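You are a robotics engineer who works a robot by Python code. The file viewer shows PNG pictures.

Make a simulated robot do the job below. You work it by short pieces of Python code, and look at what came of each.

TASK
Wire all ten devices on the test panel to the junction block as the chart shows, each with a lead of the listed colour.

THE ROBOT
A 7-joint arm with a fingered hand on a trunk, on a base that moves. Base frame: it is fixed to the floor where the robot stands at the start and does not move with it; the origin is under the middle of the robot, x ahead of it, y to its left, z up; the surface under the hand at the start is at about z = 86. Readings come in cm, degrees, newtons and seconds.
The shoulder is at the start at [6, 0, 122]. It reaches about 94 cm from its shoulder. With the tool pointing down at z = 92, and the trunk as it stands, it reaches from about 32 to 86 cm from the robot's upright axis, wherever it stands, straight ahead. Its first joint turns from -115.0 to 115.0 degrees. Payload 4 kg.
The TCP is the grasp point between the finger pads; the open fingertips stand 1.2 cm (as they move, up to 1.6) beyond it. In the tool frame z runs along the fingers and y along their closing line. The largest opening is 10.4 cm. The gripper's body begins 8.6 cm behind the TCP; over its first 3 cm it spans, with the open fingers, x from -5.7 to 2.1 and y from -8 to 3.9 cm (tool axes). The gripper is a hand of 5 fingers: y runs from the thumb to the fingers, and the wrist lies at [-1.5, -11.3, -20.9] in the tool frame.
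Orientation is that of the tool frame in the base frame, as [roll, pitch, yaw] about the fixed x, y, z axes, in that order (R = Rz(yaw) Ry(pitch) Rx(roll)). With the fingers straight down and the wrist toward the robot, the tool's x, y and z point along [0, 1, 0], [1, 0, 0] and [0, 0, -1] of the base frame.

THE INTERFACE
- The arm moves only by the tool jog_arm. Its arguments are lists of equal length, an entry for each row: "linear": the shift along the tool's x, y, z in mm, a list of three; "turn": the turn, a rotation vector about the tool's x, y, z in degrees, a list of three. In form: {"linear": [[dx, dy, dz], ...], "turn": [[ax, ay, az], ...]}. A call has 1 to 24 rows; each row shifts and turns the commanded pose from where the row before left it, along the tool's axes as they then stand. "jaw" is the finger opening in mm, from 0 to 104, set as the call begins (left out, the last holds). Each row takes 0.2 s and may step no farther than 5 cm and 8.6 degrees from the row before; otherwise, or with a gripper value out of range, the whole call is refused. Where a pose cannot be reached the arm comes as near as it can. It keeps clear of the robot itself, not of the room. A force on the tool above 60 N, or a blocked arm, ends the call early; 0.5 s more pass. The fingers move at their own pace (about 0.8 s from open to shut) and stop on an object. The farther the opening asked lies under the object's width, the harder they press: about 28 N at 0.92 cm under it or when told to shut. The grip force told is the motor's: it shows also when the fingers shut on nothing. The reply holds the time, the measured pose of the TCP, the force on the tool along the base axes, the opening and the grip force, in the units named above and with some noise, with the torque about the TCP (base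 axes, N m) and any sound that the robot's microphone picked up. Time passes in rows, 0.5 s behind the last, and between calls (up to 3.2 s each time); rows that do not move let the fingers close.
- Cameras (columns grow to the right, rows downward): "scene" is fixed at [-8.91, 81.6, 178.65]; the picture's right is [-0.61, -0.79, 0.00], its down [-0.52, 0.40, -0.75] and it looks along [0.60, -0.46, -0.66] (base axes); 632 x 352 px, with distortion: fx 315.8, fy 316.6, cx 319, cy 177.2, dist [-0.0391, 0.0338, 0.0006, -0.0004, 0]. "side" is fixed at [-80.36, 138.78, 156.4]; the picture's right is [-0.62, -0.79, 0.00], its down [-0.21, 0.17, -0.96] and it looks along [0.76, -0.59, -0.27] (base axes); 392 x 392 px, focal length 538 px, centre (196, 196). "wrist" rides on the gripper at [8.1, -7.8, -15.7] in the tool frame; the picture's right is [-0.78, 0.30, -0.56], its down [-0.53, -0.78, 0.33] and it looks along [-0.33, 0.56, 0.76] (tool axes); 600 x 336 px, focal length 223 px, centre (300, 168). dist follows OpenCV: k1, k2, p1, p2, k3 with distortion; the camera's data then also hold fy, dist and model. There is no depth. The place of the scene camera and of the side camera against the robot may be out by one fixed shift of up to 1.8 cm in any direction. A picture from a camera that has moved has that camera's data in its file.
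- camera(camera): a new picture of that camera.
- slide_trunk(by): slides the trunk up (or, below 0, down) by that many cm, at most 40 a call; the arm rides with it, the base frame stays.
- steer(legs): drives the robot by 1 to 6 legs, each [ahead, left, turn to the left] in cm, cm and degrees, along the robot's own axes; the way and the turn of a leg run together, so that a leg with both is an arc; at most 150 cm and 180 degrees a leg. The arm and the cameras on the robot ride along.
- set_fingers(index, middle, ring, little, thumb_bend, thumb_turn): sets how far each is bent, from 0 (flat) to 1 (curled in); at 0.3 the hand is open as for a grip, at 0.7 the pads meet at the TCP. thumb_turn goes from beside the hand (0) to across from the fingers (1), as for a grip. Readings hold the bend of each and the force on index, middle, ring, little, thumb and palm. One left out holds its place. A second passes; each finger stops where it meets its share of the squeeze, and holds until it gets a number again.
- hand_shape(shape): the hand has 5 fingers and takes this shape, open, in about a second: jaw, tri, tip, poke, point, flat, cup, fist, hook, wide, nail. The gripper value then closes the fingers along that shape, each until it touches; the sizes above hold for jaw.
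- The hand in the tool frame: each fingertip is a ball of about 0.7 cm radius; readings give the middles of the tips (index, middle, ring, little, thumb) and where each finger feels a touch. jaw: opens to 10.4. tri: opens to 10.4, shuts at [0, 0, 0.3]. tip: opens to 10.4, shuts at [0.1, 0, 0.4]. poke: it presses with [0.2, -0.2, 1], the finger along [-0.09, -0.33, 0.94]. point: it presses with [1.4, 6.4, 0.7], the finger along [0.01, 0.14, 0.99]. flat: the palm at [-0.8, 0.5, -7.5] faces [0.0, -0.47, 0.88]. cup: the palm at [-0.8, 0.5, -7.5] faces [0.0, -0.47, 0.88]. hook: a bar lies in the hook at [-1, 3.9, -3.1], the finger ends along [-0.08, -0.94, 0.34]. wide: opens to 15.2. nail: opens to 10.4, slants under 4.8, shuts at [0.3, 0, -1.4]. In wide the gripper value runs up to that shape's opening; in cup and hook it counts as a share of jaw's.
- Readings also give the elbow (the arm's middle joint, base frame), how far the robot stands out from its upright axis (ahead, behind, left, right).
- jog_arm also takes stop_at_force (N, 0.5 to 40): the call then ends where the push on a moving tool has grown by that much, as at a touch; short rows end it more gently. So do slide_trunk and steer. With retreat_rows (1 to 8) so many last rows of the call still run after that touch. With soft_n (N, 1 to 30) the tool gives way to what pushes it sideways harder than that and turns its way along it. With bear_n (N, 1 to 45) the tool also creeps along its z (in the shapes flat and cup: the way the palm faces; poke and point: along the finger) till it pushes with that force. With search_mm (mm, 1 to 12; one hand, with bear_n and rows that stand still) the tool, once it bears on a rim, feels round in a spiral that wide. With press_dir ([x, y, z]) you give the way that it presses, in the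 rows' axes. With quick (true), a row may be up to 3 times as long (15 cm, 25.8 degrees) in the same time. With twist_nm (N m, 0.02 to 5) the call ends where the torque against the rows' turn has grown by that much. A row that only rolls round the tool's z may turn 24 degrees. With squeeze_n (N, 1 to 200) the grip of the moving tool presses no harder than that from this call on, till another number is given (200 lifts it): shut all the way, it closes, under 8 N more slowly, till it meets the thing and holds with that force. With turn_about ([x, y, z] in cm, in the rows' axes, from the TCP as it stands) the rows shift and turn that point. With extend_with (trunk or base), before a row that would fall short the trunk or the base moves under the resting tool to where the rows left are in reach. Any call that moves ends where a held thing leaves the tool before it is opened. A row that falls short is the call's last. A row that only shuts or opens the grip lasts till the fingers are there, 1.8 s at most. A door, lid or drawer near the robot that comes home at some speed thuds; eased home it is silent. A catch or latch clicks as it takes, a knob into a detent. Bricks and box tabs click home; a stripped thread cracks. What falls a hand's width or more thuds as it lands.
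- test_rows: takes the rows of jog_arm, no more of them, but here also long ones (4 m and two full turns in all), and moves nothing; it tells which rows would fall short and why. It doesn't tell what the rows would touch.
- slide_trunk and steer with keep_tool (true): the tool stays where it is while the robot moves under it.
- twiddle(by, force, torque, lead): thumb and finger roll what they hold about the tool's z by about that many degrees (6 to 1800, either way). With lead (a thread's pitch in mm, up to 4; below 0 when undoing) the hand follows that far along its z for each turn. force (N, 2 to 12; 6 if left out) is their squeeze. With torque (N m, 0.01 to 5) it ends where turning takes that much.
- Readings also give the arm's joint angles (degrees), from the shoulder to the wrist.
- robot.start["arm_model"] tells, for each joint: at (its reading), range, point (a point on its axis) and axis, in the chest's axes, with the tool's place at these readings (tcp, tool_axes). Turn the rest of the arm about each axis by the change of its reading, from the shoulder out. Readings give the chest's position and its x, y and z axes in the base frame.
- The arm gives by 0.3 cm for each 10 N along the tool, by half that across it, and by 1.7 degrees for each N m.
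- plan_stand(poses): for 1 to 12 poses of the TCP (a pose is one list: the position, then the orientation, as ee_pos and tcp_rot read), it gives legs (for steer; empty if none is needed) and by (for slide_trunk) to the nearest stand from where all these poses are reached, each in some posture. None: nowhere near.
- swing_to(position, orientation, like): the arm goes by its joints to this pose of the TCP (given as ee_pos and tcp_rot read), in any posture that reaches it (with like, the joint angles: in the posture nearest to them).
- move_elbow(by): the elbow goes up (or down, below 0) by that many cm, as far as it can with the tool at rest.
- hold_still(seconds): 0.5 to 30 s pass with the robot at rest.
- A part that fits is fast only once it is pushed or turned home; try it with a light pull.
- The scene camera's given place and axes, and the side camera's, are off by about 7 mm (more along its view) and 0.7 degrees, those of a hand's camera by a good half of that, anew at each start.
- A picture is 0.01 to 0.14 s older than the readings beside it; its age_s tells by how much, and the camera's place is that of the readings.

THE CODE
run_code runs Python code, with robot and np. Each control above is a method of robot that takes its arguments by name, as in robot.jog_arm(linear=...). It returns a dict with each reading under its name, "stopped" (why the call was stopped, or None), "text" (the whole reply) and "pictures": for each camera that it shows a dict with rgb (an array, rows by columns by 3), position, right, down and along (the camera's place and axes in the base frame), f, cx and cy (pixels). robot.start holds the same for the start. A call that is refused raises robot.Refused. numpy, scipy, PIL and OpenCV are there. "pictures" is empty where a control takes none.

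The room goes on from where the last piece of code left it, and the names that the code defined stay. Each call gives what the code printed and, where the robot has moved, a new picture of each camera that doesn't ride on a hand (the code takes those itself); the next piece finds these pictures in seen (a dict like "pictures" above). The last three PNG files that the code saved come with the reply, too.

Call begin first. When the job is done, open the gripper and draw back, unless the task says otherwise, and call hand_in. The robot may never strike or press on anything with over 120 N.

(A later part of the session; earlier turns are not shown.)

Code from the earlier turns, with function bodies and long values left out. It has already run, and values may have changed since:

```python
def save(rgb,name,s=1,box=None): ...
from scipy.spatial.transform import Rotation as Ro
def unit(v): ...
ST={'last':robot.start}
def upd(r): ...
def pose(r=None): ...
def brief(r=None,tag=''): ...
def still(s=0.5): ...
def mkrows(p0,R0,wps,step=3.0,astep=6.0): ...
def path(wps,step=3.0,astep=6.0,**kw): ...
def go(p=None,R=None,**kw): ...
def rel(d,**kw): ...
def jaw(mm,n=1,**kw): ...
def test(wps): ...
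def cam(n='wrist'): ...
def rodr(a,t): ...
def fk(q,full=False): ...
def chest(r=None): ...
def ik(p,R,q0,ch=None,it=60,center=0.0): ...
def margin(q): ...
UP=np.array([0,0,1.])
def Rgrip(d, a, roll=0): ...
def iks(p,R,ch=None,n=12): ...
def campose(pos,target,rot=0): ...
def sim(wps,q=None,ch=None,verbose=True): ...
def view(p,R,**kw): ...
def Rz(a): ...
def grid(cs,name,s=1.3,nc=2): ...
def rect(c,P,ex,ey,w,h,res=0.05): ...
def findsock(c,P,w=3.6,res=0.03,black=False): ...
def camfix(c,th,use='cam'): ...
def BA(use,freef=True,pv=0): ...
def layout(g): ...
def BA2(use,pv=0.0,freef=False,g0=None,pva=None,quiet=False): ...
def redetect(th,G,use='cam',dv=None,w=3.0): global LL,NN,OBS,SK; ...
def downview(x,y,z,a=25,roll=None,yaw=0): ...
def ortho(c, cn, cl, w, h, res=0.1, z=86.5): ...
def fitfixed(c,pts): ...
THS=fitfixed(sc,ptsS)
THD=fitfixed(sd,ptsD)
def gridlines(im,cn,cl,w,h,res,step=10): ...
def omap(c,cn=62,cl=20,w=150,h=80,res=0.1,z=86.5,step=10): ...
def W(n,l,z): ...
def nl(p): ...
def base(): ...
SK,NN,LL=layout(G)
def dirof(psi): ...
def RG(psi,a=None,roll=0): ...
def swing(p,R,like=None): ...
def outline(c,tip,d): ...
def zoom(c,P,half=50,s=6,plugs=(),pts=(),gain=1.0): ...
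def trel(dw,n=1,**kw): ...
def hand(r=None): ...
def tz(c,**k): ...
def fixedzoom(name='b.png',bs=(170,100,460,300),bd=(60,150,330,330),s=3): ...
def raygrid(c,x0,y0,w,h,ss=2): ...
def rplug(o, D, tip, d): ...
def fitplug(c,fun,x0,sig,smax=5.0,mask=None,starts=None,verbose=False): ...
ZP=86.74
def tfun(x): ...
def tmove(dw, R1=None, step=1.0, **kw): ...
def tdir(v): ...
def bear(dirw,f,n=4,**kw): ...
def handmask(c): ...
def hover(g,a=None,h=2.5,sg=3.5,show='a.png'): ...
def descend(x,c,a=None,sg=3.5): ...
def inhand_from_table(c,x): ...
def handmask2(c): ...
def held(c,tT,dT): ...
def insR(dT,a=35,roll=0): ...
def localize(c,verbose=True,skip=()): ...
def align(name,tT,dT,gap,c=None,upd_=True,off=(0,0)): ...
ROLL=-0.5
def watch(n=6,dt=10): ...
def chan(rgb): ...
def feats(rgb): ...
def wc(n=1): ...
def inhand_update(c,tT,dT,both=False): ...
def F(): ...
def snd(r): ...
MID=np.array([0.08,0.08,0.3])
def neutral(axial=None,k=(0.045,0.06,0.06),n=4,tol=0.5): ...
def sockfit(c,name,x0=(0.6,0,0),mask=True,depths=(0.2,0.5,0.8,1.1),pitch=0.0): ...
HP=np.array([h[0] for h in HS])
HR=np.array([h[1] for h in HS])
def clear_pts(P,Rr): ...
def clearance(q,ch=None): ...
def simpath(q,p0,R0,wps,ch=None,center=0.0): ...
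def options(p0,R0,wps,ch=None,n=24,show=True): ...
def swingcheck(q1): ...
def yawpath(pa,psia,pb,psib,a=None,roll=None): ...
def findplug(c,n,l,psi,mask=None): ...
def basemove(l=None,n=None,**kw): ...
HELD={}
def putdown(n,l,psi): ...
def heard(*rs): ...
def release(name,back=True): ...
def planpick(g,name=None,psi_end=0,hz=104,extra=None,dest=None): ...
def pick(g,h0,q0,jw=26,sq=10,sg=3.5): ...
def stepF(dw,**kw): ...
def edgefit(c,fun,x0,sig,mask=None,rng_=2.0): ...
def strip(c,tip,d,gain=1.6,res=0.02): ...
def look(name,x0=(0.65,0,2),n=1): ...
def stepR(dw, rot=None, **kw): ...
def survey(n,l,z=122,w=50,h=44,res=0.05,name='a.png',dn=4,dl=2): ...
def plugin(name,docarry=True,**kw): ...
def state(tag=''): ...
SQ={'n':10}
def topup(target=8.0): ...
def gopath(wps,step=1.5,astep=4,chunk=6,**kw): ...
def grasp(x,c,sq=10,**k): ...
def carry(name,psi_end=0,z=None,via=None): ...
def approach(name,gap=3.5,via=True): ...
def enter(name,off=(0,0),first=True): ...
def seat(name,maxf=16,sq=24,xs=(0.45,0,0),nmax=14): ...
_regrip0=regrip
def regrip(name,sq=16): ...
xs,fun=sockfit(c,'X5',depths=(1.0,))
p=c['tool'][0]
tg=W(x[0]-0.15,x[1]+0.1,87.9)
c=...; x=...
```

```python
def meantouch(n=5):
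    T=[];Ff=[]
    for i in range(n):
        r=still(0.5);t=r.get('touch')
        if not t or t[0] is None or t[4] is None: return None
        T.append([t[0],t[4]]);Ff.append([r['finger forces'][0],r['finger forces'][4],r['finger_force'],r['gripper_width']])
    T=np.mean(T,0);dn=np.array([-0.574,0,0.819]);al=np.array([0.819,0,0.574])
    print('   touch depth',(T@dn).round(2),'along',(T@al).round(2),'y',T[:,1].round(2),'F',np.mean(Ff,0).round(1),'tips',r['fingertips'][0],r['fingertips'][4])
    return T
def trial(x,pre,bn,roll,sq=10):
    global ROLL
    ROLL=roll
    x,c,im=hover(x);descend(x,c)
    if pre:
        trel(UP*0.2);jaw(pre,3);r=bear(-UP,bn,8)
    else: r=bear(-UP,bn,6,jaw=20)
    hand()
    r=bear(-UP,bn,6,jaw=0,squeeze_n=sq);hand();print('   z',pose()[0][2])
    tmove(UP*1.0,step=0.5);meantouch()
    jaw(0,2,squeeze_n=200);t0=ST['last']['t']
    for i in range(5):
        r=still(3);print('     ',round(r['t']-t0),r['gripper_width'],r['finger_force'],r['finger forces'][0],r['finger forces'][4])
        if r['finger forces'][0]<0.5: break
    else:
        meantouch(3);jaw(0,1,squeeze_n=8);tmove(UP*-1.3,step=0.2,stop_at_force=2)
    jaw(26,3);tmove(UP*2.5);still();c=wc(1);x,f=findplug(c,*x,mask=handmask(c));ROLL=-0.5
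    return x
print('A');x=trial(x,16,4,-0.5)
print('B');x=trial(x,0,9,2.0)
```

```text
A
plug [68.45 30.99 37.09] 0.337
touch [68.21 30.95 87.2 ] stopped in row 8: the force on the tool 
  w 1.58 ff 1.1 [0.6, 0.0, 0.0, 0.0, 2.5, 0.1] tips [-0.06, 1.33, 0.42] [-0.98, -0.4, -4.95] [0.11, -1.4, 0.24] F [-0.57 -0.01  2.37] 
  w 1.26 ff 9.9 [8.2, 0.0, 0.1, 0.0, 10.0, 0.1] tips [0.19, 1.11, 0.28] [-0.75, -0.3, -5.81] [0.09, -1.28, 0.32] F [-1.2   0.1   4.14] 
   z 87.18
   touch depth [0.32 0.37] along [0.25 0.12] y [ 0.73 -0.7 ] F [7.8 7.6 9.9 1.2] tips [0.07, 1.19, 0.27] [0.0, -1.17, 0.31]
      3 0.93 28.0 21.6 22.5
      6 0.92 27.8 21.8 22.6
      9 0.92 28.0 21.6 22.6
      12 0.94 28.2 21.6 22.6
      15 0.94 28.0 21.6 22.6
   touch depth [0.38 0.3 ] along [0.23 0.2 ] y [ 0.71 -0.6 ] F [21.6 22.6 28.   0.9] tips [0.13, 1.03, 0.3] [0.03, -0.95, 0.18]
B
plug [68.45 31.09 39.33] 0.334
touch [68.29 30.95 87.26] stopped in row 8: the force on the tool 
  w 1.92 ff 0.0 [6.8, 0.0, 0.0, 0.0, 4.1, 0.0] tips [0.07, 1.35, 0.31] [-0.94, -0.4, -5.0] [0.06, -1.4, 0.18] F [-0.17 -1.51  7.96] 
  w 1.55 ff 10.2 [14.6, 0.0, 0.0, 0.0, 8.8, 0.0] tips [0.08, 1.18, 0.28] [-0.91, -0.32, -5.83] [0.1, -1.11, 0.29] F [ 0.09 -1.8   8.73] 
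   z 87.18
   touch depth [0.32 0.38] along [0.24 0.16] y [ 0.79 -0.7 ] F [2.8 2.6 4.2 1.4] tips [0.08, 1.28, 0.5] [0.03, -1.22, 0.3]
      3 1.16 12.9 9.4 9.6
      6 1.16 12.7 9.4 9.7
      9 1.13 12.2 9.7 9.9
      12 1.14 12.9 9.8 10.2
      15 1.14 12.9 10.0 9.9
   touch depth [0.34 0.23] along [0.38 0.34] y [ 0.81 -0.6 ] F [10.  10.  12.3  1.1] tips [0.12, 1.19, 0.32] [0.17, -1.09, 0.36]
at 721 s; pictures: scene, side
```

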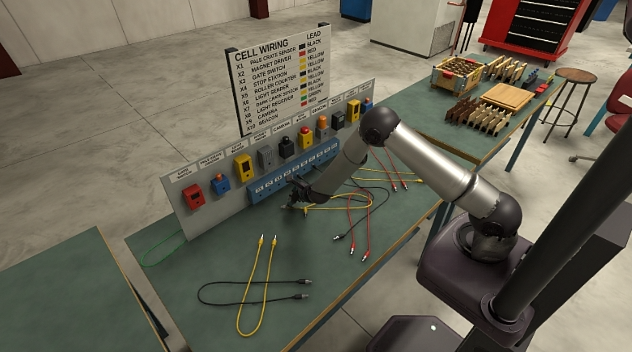

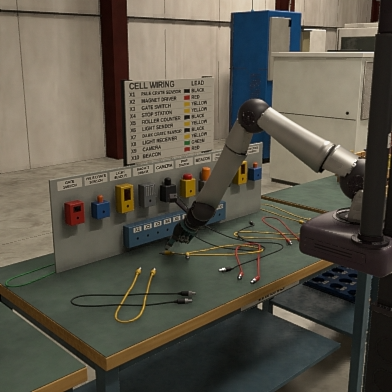

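```python
def fforce(r=None):
    ff=(r or ST['last'])['finger forces'];return 0.5*(ff[0]+ff[4])
def holding(r=None):
    ff=(r or ST['last'])['finger forces'];return min(ff[0],ff[4])>0.6
def topup(target=8.0):
    for k in range(2):
        f=fforce()
        if not holding(): print('!! nothing held');return False
        if target*0.72<f<target*1.4 or (f<target and SQ['n']>=199): return True
        new=min(SQ['n'],28)*target/f;SQ['n']=200 if new>30 else max(new,9)
        jaw(0,2,squeeze_n=float(SQ['n']));print('  topup',round(f,1),'->',round(SQ['n'],1),ST['last']['finger forces'])
    return holding()
def grasp(x,c,sq=10,sg=3.5,lift=1.5,a=None):
    r=descend(x,c,a=a,sg=sg);SQ['n']=sq
    z=pose()[0][2]
    if z>87.65 or not r['stopped']: print('!! odd touch height');return None
    trel(UP*0.2);jaw(16,3);r=bear(-UP,3.5,8)
    r=bear(-UP,3.5,6,jaw=0,squeeze_n=sq);hand()
    c1=wc(2);p,R=c1['tool']
    zt=0.5*(p[2]+pose()[0][2]);dep=np.clip(0.5*(zt-ZP)+0.5*0.37,0.3,0.48)
    dT=R.T@dirof(x[2]);B=W(x[0],x[1],0);B[2]=p[2]-dep
    tT=R.T@(B+dirof(x[2])*3.25-p)
    t2,d2,xx,f=inhand_update(c1,tT,dT);t2,d2,xx2,f=inhand_update(c1,t2,d2)
    print('  in hand',t2,d2,'shift',xx+xx2,'depth',round(zt-ZP,2))
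    HELD.update(t=t2,d=d2,g=x)
    im=tz(c1,gain=1.6,half=45,s=5,plugs=[held(c1,t2,d2)])
    tmove(UP*lift,step=0.5);still();hand();topup()
    return im
def seat(name,maxf=16,sq=22,xs=(0.45,0,0),nmax=14):
    ims=[];xs=np.array(xs,float)
    r,f_=stepF([0,0,0])
    # start the plug at the light squeeze
    for i in range(2):
        if -f_[0]>4 or not holding(): break
        r,f_=stepR(NN*0.15+LL*np.clip(f_[1]*0.08,-0.1,0.1)+UP*np.clip(f_[2]*0.08,-0.1,0.1),-UP*0.5)
    if not holding(): print('!! lost');return False,ims
    if ST['last']['finger_force']<0.8*min(SQ['n'],28) or SQ['n']>17:
        c,x_,fun,pm=look(name,xs);print('   eased grip; depth',x_,f_)
        if x_[0]<0.42: return False,[strip(c,*fun(x_))]
        trel(NN*f_[0]*0.04,1);regrip(name);xs=x_
        if not holding(): print('!! lost');return False,ims
    r,f_=stepF([0,0,0],jaw=0,squeeze_n=sq);SQ['n']=sq
    pA,RA=pose();snap=False;extra=0
    for i in range(nmax):
        if not holding(): print('!! lost');break
        c,xs,fun,pm=look(name,xs);ims.append(strip(c,*fun(xs)))
        p,R=c['tool'];cl=clear_pts((p+HP@R.T)[:2],HR[:2]).min()
        if abs(xs[2])>9 or np.degrees(Ro.from_matrix(pose()[1]@RA.T).magnitude())>14: print('   too askew',xs);break
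        lat=f_[1:];m=np.linalg.norm(lat)
        push=0.24 if (m<1.3 and -f_[0]<maxf and abs(xs[2])<3.5) else (0.0 if m>2.2 or -f_[0]>=maxf or abs(xs[2])>3.5 else 0.1)
        yaw=np.clip(xs[2]+(1.0 if push>0.2 else 0),-3,3) if not snap else 0
        if abs(yaw)<0.8: yaw=0
        if cl<0.9 and yaw>0 and not snap: print('   camera near the panel');break
        if snap: push=0.2
        cor=np.clip(lat*0.08,-0.2,0.2);ff=0.25*push if -f_[0]>3 else 0
        r,f_=stepR(NN*push+LL*(cor[0]+np.radians(yaw)*2.7)+UP*(cor[1]+ff),-UP*yaw);adv=nl(pose()[0]-pA)
        print('   seen',xs,'pinch',pm,'| push',push,f_,r['finger forces'][0],heard(r),r['stopped'] or '')
        if 'snap' in heard(r) or 'click' in heard(r): snap=True;xs[0]=1.05
        if snap:
            extra+=1
            if (extra>1 and -f_[0]>11) or extra>3: break
        if r['stopped'] or adv[0]>1.3 or abs(f_[2])>4.5 or -f_[0]>maxf+3 or pm[0]>-1.5: break
        if -f_[0]>=maxf and m<0.8 and abs(xs[2])<1.5: break
    trel(NN*f_[0]*0.04+UP*f_[0]*0.01,1)
    return snap,ims
def plugin(name,docarry=True,**kw):
    if docarry and not carry(name,**kw): print('!! carry stopped');return False
    im0=approach(name)
    if not holding(): return False
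    ok,ims=enter(name);ims=[im0]+ims
    if ok:
        ok,st=seat(name)
        if st: grid(st,'b.png',0.75,5)
        if ok: ims.append(release(name))
        else: ims.append(tz(wc(2),gain=1.6,half=55,s=4.5))
    save(np.hstack(ims),'a.png',0.78);state('end');print('RESULT',name,ok)
    return ok
x,c,im=hover(x);im2=grasp(x,c);state()
if im2 is not None: plugin('X4')
```

```text
plug [68.34 31.27 40.05] 0.311
touch [68.29 31.2  87.12] stopped in row 7: the force on the tool 
  w 0.95 ff 9.9 [9.1, 0.0, 0.0, 0.0, 11.8, 0.1] tips [0.19, 1.04, 0.38] [-0.8, -0.32, -5.91] [0.09, -1.46, 0.32] F [-0.5   0.21  3.1 ] 
  in hand [ 2.58 -0.34  2.33] [ 0.82 -0.04  0.58] shift [ 0.16 -0.21 -2.25] depth 0.46
  w 1.06 ff 4.2 [4.3, 0.0, 0.0, 0.1, 4.1, 0.0] tips [0.11, 1.14, 0.41] [-0.83, -0.22, -5.67] [-0.03, -1.26, 0.33] F [ 0.14  0.27 -0.11] 
  topup 4.2 -> 19.0 [7.9, 0.0, 0.1, 0.0, 7.5, 0.1]
 tcp [68.28 31.09 88.68] q [-19.  66.  -1.  87.  54. -28.  21.] clear 25.7 2.7 w 0.98 ff 8.9 [7.9, 0.0, 0.1, 0.0, 7.5, 0.1]  
 carry tcp [65.95 24.25 95.46] q [-22.  59.   0.  83. 109. -51.  -1.] clear 28.4 9.8 w 0.8 ff 8.4 [7.8, 0.0, 0.0, 0.1, 7.7, 0.0]  
pre tcp [70.37 23.89 92.12] q [-20.  68.   1.  70. 110. -53.  -5.] clear 23.6 6.4 w 0.8 ff 8.8 [7.8, 0.0, 0.1, 0.1, 7.7, 0.0]  
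 loc [('X2', 0.92), ('X3', 0.93), ('X4', 0.93), ('camera', 0.83), ('X6', 0.94)] shift [-0.04  0.06  0.01] res 0.4
 tip-socket [-3.36  0.06  0.06] dir [0.58 0.32] inhand [ 0.05  0.06 -0.64] -16.453
 loc [('X3', 0.92), ('X4', 0.9), ('camera', 0.81), ('X6', 0.97)] shift [-0.11  0.11  0.04] res 0.9
 tip-socket [-1.16  0.01 -0.02] dir [ 0.06 -0.14] inhand 0 0
 loc [('X3', 0.92), ('X4', 0.88), ('magnet', 0.8), ('camera', 0.85), ('X6', 0.97)] shift [-0.04  0.13  0.09] res 0.4
 tip-socket [-0.46  0.03 -0.05] dir [-0.01 -0.2 ] inhand 0 0
  topup 18.1 -> 9 [4.2, 0.0, 0.0, 0.0, 3.6, 0.0]
  topup 3.9 -> 18.5 [8.6, 0.0, 0.1, 0.0, 8.0, 0.0]
 entered: tip [0.62 0.05 0.03] F [-2.84 -0.84  0.46] 
  w 0.74 ff 15.1 [12.5, 0.0, 0.0, 0.0, 12.7, 0.1] tips [0.14, 0.99, 0.39] [-0.76, -0.24, -5.9] [0.09, -1.23, 0.27] F [-2.84 -0.84  0.46] 
!! lost
end tcp [74.45 23.89 92.28] q [-17.  74.   4.  57. 113. -56. -13.] clear 20.3 2.3 w 0.63 ff 4.9 [0.0, 0.0, 0.0, 0.0, 0.0, 0.0]  
RESULT X4 False
at 753 s; pictures: scene, side, a.png
```

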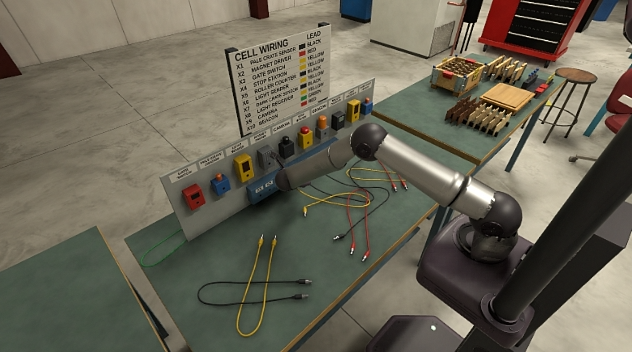

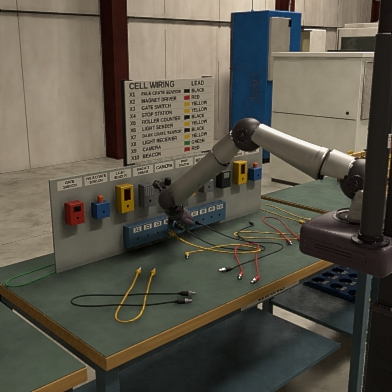

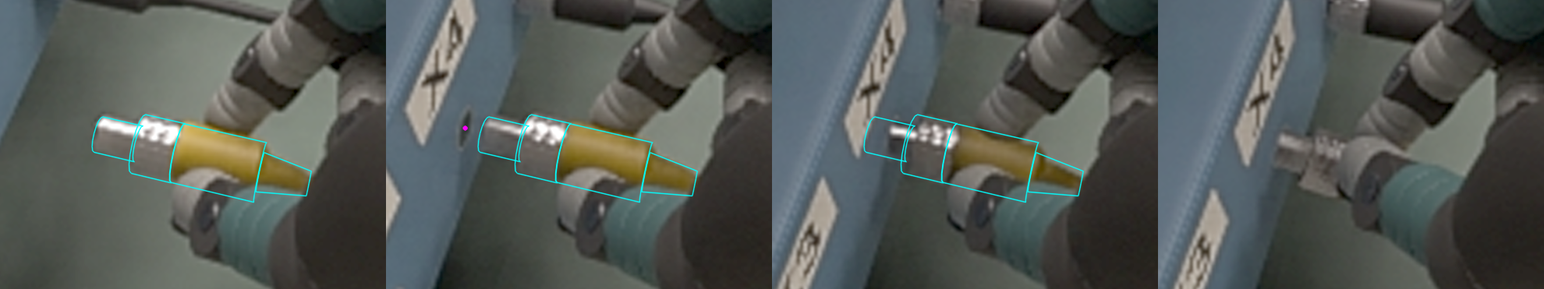

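```python
jaw(26,3);tmove(UP*1.5-NN*1.5,step=0.5);still();c=localize(wc(2),skip=('X4',));state()
save(zoom(c,SK['X4']-NN*2,70,6,gain=1.6),'a.png');fixedzoom('b.png',bs=(240,150,340,230),bd=(140,200,230,270),s=7)
```

```text
loc [('X3', 0.88), ('magnet', 0.84), ('camera', 0.89), ('X6', 0.96)] shift [0.05 0.09 0.04] res 0.4
 tcp [72.84 23.85 93.72] q [-18.  70.   2.  63. 114. -56. -12.] clear 22.0 3.8 w 2.79 ff 0.0 [0.0, 0.0, 0.1, 0.0, 0.0, 0.1]
at 757 s; pictures: scene, side, a.png, b.png
```

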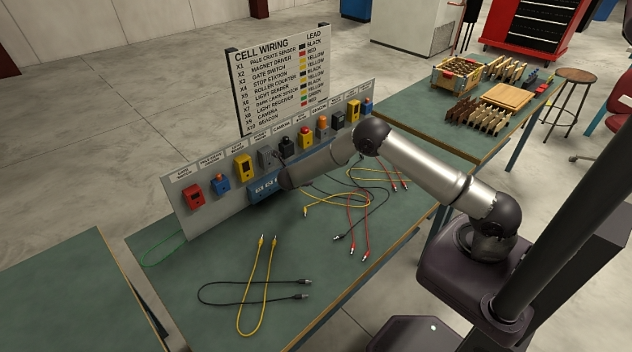

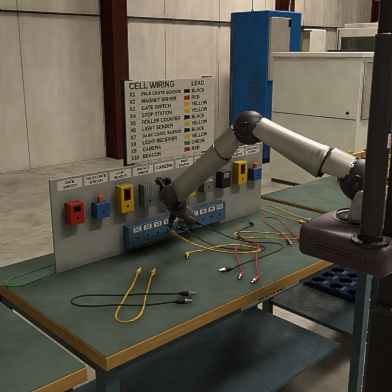

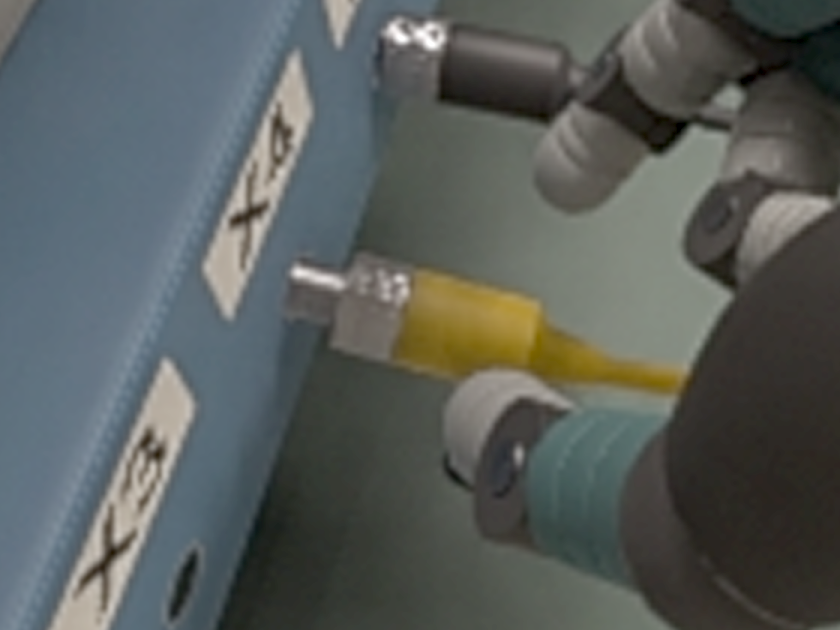

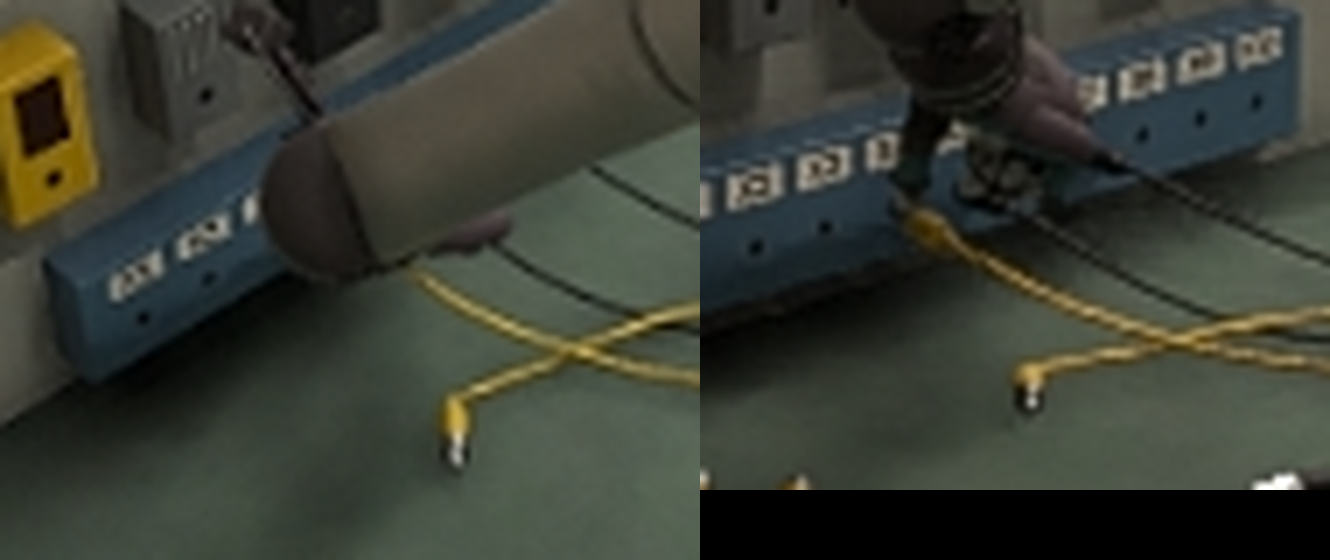

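```python
def avgcam(n,k=4):
    cs=[cam(n) for i in range(k)];c=dict(cs[0]);c['rgb']=np.mean([x['rgb'] for x in cs],0).round().astype(np.uint8);return camfix(c,THD if n=='side' else THS)
sdv=avgcam('side');ims=[]
for pit in(0,10,20):
    xs,fun=sockfit(c,'X4',x0=(0.3,0,pit*0.4),depths=(0.3,),pitch=np.degrees(np.tan(np.radians(pit))));print(pit,xs)
    ims.append(zoom(sdv,SK['X4']-NN*2,12,20,plugs=[fun(xs)],gain=1.6,pts=[SK['X3'],SK['X4']]))
save(np.hstack(ims),'a.png')
```

```text
0 [ 0.24  0.04 -0.9 ]
10 [0.39 0.05 3.61]
20 [0.45 0.06 8.39]
at 757 s; pictures: a.png
```

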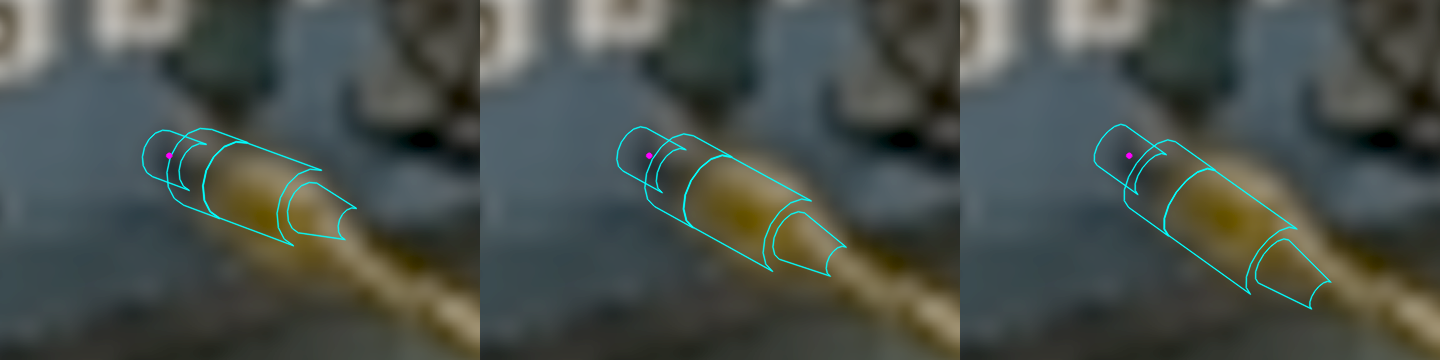

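```python
xs,fun=sockfit(c,'X4',x0=(0.39,0.05,4),depths=(0.39,),pitch=11.1);tip,d=fun(xs);print(xs)
Rg=Rgrip(d,35,0);tgt=tip-d*3.45-UP*0.1-Rg@MID
p,R=c['tool'];tmove(tgt-p+UP*1.5,Rg@R.T,step=0.5,stop_at_force=3);still()
c=localize(wc(),skip=('X4',));p,R=c['tool'];tmove(tgt-p,Rg@R.T,step=0.4,stop_at_force=3);still()
c=localize(wc(2),skip=('X4',));im1=tz(c,gain=1.6,half=55,s=4.5,plugs=[(tip,d)])
jaw(17,2);jaw(0,4,squeeze_n=12);SQ['n']=12;still();hand();meantouch(2)
c=localize(wc(2),skip=('X4',));im2=tz(c,gain=1.6,half=55,s=4.5,plugs=[(tip,d)])
save(np.hstack([im1,im2]),'a.png')
```

```text
[0.4  0.06 4.39]
 loc [('X2', 0.91), ('X3', 0.93), ('magnet', 0.84), ('camera', 0.86), ('X6', 0.95)] shift [-0.02  0.08 -0.07] res 0.4
 loc [('X2', 0.89), ('X3', 0.91), ('camera', 0.83), ('X6', 0.93), ('X8', 0.97)] shift [-0.04  0.09  0.07] res 0.5
  w 1.64 ff 12.1 [9.5, 0.0, 0.0, 0.0, 8.7, 0.0] tips [0.11, 1.28, 0.28] [-0.83, -0.19, -5.8] [-0.01, -1.23, 0.17] F [-0.  -0.3  0.1] 
   touch depth [0.23 0.05] along [0.24 0.05] y [ 0.81 -0.69] F [ 9.4  8.9 12.   1.6] tips [0.11, 1.28, 0.28] [-0.01, -1.23, 0.17]
 loc [('X2', 0.9), ('X3', 0.91), ('camera', 0.83), ('X6', 0.93), ('X8', 0.97)] shift [-0.05  0.09  0.07] res 0.4
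at 765 s; pictures: scene, side, a.png
```

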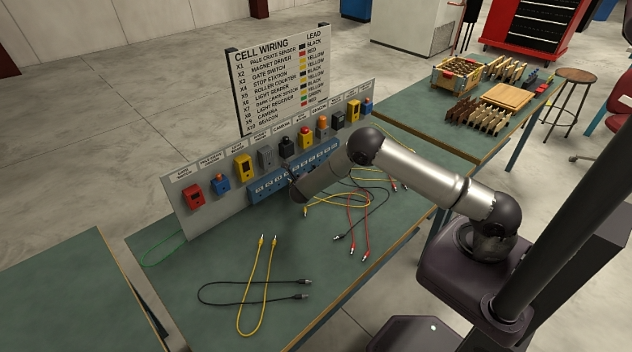

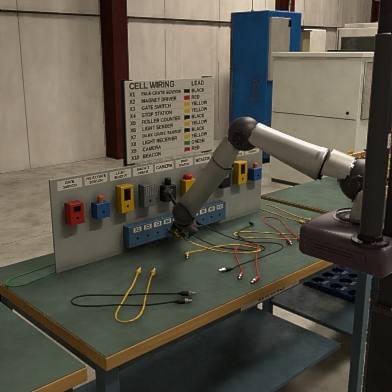

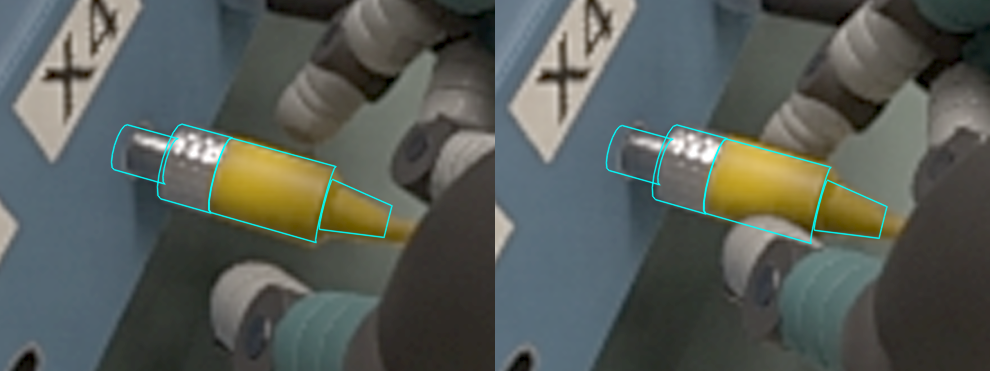

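```python
ax=np.cross(d,NN);dR=rodr(unit(ax),np.arcsin(np.linalg.norm(ax)));p,R=c['tool']
for k in range(3):
    dRk=rodr(unit(ax),np.arcsin(np.linalg.norm(ax))/3);pn=SK['X4']+dRk@(p-SK['X4'])
    r=tmove(pn-p,dRk);p=pn;print(F())
ok,st=seat('X4',xs=(0.4,0,0));grid(st,'b.png',0.75,5);print(ok)
if ok: save(release('X4'),'a.png')
state()
```

```text
[-0.13 -1.28 -0.61]
[ 0.08 -0.57 -0.43]
[-0.89 -0.95 -0.37]
   seen [ 0.46 -0.01  2.96] pinch [-2.89 -0.11 -0.08] | push 0.1 [-3.77 -0.68 -0.33] 18.8  
   seen [ 0.44 -0.01  2.57] pinch [-2.87 -0.13 -0.1 ] | push 0.24 [-6.18 -0.21 -0.44] 18.8  
   seen [ 0.61 -0.01  0.9 ] pinch [-2.67 -0.04 -0.1 ] | push 0.24 [-9.36 -0.06 -0.7 ] 18.9  
   seen [ 0.68  0.   -1.67] pinch [-2.61  0.09 -0.12] | push 0.24 [-12.12   0.04  -0.1 ] 19.2  
   seen [ 0.75 -0.   -2.06] pinch [-2.49  0.09 -0.15] | push 0.24 [-11.14   0.26  -0.97] 18.9 snap 
   seen [ 1.14 -0.02 -0.77] pinch [-2.14  0.02 -0.13] | push 0.2 [-14.     0.1   -1.13] 18.6  
True
 released; depth fit [ 1.04 -0.03 -1.67]   
 tcp [71.89 24.19 94.62] q [-18.  69.   4.  63. 115. -60.  -9.] clear 22.3 4.2 w 2.66 ff 0.0 [0.0, 0.1, 0.1, 0.0, 0.1, 0.0]
at 783 s; pictures: scene, side, b.png, a.png
```

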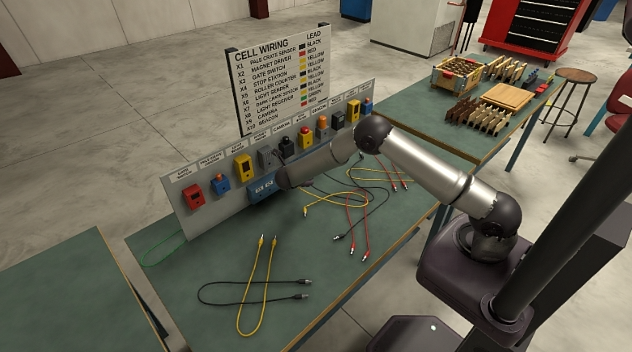

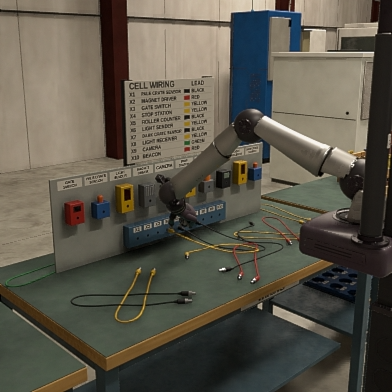

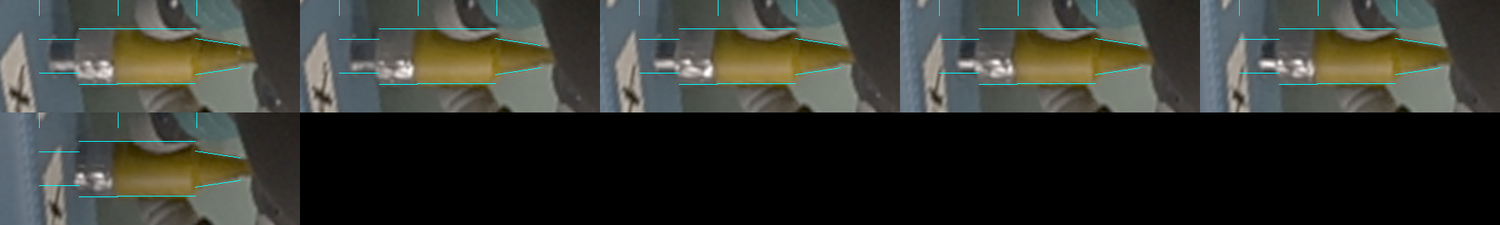

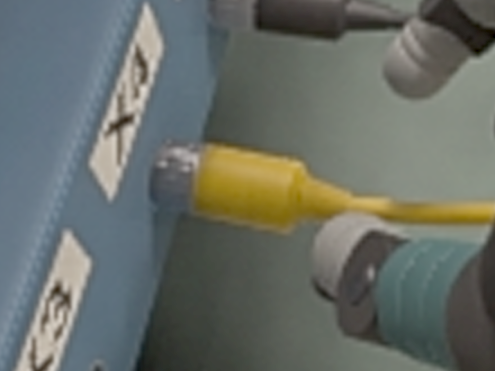

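```python
def presshome(name,fmax=11):
    R0i=RG(0,35,0);tgt=SK[name]+NN*(1.1-3.55)-UP*0.08-R0i@MID
    go(tgt+UP*2.5-NN*1.5,R0i,step=1,stop_at_force=4);jaw(22);still()
    c=localize(wc(),False,skip=(name,));p,R=c['tool'];tmove(tgt-p,R0i@R.T,step=0.4,stop_at_force=4)
    jaw(17,2);r,f_=stepF([0,0,0],jaw=0,squeeze_n=20);r,f_=stepF([0,0,0])
    for i in range(7):
        r,f_=stepF(NN*0.22+LL*np.clip(f_[1]*0.06,-.15,.15)+UP*(np.clip(f_[2]*0.06,-.15,.15)+0.04));print('   ',f_,heard(r),r['stopped'] or '')
        if -f_[0]>fmax or not holding(): break
    trel(NN*(f_[0]+6)*0.04,1)
    return release(name)
ims=[presshome('X4'),presshome('X5')]
c=localize(wc(3),False)
for nm in('X4','X5','X7'): print(nm,sockfit(c,nm,depths=(1.1,),mask=False)[0])
save(np.hstack(ims),'a.png')
```

```text
[-3.39 -0.75 -0.24]  
    [-7.66 -0.36  0.29]  
    [-10.53  -0.98   0.  ]  
    [-14.68  -0.09  -0.24]  
 released; depth fit [1.08 0.01 2.19]   
    [-4.61 -1.53  0.16]  
    [-7.06 -0.85 -0.43]  
    [-10.29  -0.94   0.07]  
    [-13.8   -0.13   1.01]  
 released; depth fit [ 1.08  0.03 -0.9 ]   
X4 [ 1.08 -0.01  1.29]
X5 [ 1.09  0.03 -0.9 ]
X7 [ 1.1  -0.01 -0.9 ]
at 820 s; pictures: scene, side, a.png
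```

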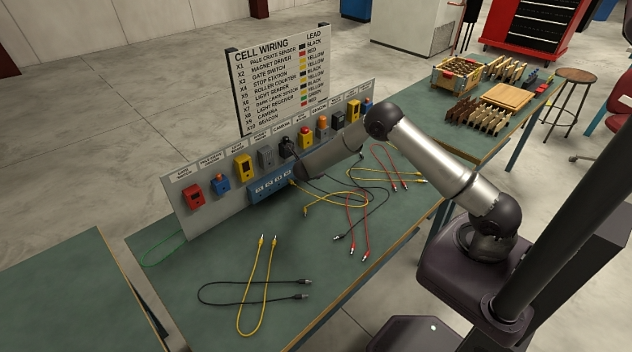

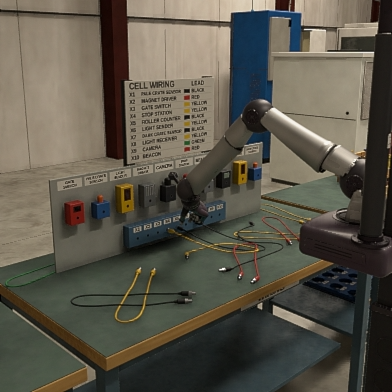

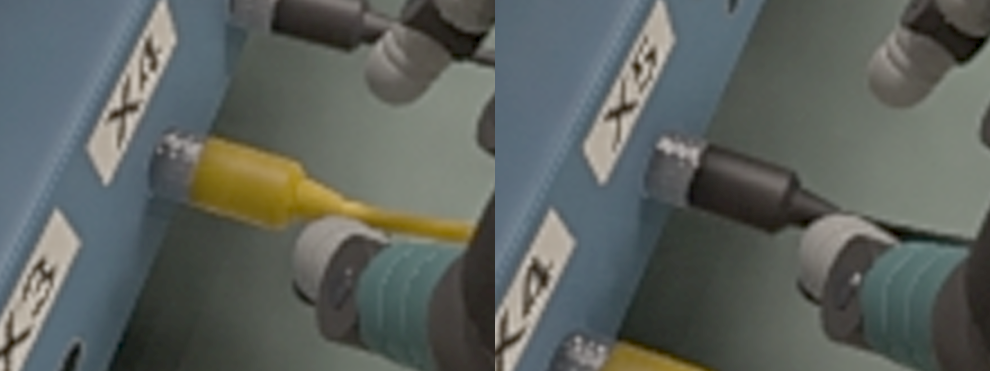

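```python
go(W(60,22,103),step=2);basemove(34,-14)
c=survey(44,34,128,w=70,h=56,res=0.055,dn=8,dl=6)
cs_=camfix(cam('scene'),THS);save(omap(cs_,58,40,100,66,0.08,86.5,5),'b.png')
```

```text
base [-13.79  34.01   0.14 121.5 ] None
survey tcp [ 46.38  31.33 108.94] q [ 22.  31.  25. 100. 143. -37. -50.] clear 47.6 22.3 w 2.65 ff 0.1 [0.0, 0.0, 0.1, 0.1, 0.1, 0.1]
at 826 s; pictures: scene, side, a.png, b.png
```

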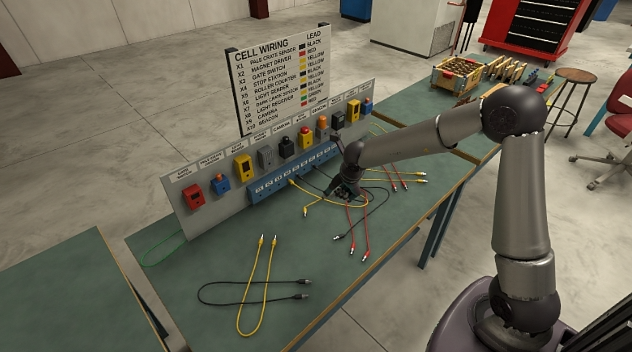

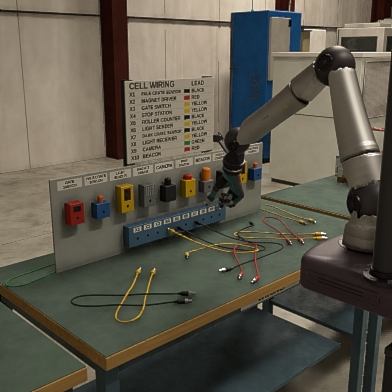

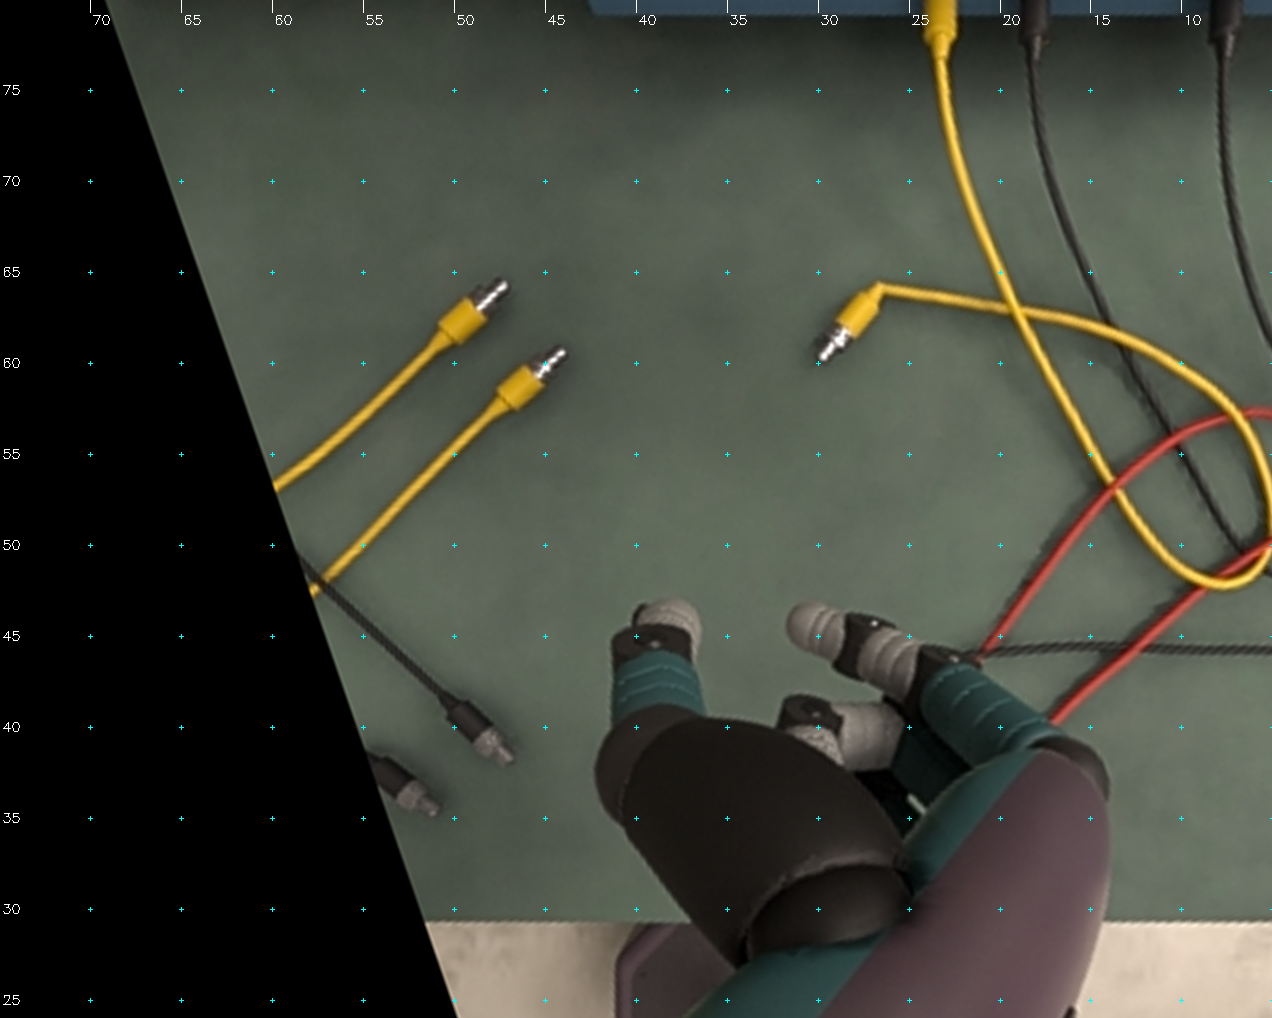

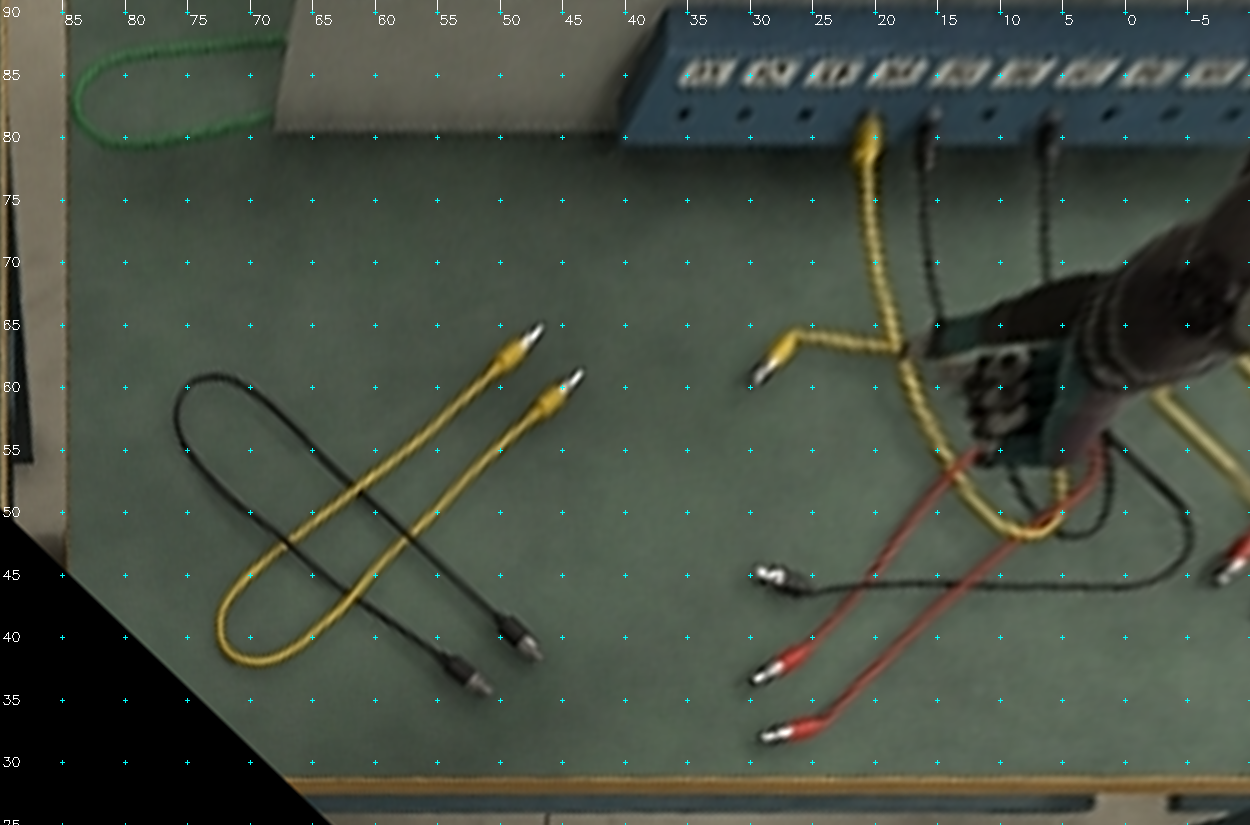

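```python
basemove(38,-6)
g,f=findplug(c,62.6,27.8,145,mask=handmask(c));print(g)
h0,op=planpick(g,None,psi_end=60,dest=W(54,38,94))
print('red');h1,op1=planpick((31.7,26.5,100),'X2')
```

```text
base [ -5.99  38.01   0.13 121.54] None
[ 62.73  27.74 133.52]
   [  16.   68.  -24.   50. -113.  -92.  104.] -> [ -1.  49. -12. 122. -25. -44.  65.] {'margin': 0.0, 'err': 0.38, 'arm': 10.09, 'hand': -3.5, 'elbow': 109.47, 'trav': 215.52, 'score': -194.45}
   [ 37.  68.  26.  50.  24.  79. -63.] -> [ 72.  98.  72. 122.  28. -50. -65.] {'margin': 0.0, 'err': 0.43, 'arm': 10.25, 'hand': -2.68, 'elbow': 109.56, 'trav': 229.76, 'score': -216.02}
   [ 46.  75.  52.  50.  -2.  77. -52.] -> [ 60.  72.  55. 122.  16. -38. -26.] {'margin': 0.0, 'err': 0.43, 'arm': 11.93, 'hand': -1.2, 'elbow': 110.49, 'trav': 210.08, 'score': -216.85}
 swing [ 27.9   6.7 104.   74.5]
red
   [  44.   32.   -6.  120. -114.  -60.   81.] -> [ -8.  78.  -5.  49. 120. -43. -27.] {'margin': 28.88, 'err': 0.0, 'arm': 21.28, 'hand': 1.21, 'elbow': 129.01, 'trav': 293.71, 'score': 46.61}
   [  17.   39.  -38.  120. -102.  -76.   76.] -> [-31.  99. -81.  49.  51.  41. 105.] {'margin': 28.87, 'err': 0.0, 'arm': 19.79, 'hand': 1.21, 'elbow': 115.92, 'trav': 241.61, 'score': 32.25}
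   [101.  57.  65. 120.  -2.  34. -45.] -> [ 16.  91.  63.  49.  55. -71. -29.] {'margin': 13.94, 'err': 0.0, 'arm': 21.09, 'hand': 1.2, 'elbow': 120.73, 'trav': 184.66, 'score': 24.79}
   [ 91.  45.  50. 120.  27.  37. -70.] -> [ 19. 103.  90.  49.  30. -79. -38.] {'margin': 19.02, 'err': 0.0, 'arm': 18.85, 'hand': 1.22, 'elbow': 113.56, 'trav': 208.87, 'score': 20.54}
 swing [ 42.2  18.1 104.   57.2]
at 828 s; pictures: scene, side
```

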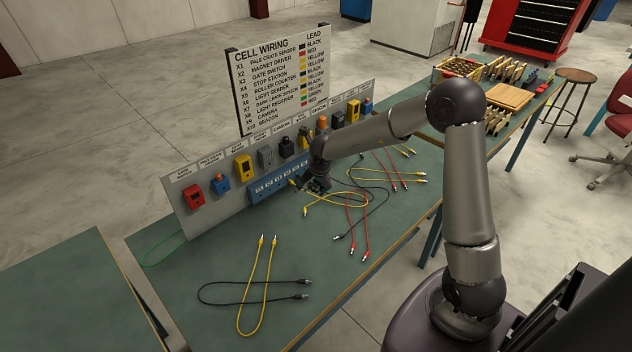

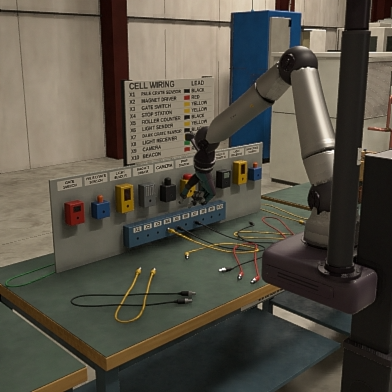

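```python
def ready(p,psi,like=None,a=None):
    # get to a high hover in a good posture
    if like is None:
        like=sorted([o for o in iks(p,RG(psi,a),n=16) if o[2][2]>125],key=lambda o:-min(o[1],35)-o[2][2]*0.5+0.05*np.abs(o[0]-np.array(ST['last']['joint angles'])).max())[0][0]
    a_,h,zmin,nmax=swingcheck(like)
    if min(a_,h)<6 or zmin<97: print('!! swing too close',a_,h,zmin);return False
    swing(p,RG(psi,a),like);return True
def loosegrip(g,psih,sq=8,a=None):
    R=RG(psih,a,ROLL);dh=dirof(psih)
    go(W(g[0],g[1],95)-dh*2,R,step=2);go(W(g[0],g[1],89.5)-dh*2.5,R,step=1,stop_at_force=3);still();c=wc(2)
    x,f=findplug(c,*g,mask=handmask(c));print('plug',x)
    im=zoom(c,W(x[0],x[1],ZP),45,5,plugs=[tfun(x)],gain=1.5)
    r=descend((x[0],x[1],psih),c,a=a,sg=3.45)
    if pose()[0][2]>87.65: print('!! odd touch');return im,False
    trel(UP*0.2);jaw(18,3);bear(-UP,3,8);bear(-UP,3,6,jaw=0,squeeze_n=sq);SQ['n']=sq;hand()
    tmove(UP*1.2,step=0.5);return im,topup(6)
def setdown():
    z=pose()[0][2]
    if z>88.5: tmove(UP*(88.3-z),step=0.7,stop_at_force=3)
    r=tmove(UP*-1.8,step=0.25,stop_at_force=2);print('down',nl(pose()[0]));jaw(26,3);tmove(UP*3,step=1)
g=np.array([62.7,27.75,143.]);ready(W(56,34,104),-37);jaw(26)
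im,ok=loosegrip(g,-37);state()
if ok:
    ok=gopath([(W(57,33,89),RG(-55,35,ROLL)),(W(52,38,89),RG(-85,35,ROLL))]);state()
    if ok: setdown()
c=wc();save(np.hstack([im,tz(c,half=45,s=5,gain=1.5)]),'a.png')
```

```text
plug [ 62.53  28.01 136.61]
touch [62.61 27.76 87.28] stopped in row 8: the force on the tool 
  w 0.85 ff 8.3 [7.6, 0.0, 0.1, 0.1, 10.2, 0.1] tips [0.1, 0.97, 0.42] [-0.95, -0.3, -5.69] [0.14, -1.44, 0.28] F [0.05 0.88 2.78] 
  topup 3.2 -> 15.0 [6.4, 0.0, 0.0, 0.0, 6.5, 0.1]
 tcp [62.54 27.94 88.45] q [  2.  79.  17.  57. 108. -75.   3.] clear 22.6 2.5 w 0.76 ff 6.6 [6.4, 0.0, 0.0, 0.0, 6.5, 0.1]  
 tcp [52.05 38.08 89.02] q [  -4.   87.   26.   40.  134. -106.   33.] clear 20.3 3.0 w 0.91 ff 6.7 [6.2, 0.0, 0.0, 0.1, 6.5, 0.0]  
down [52.06 38.03 87.21]
at 856 s; pictures: scene, side, a.png
```

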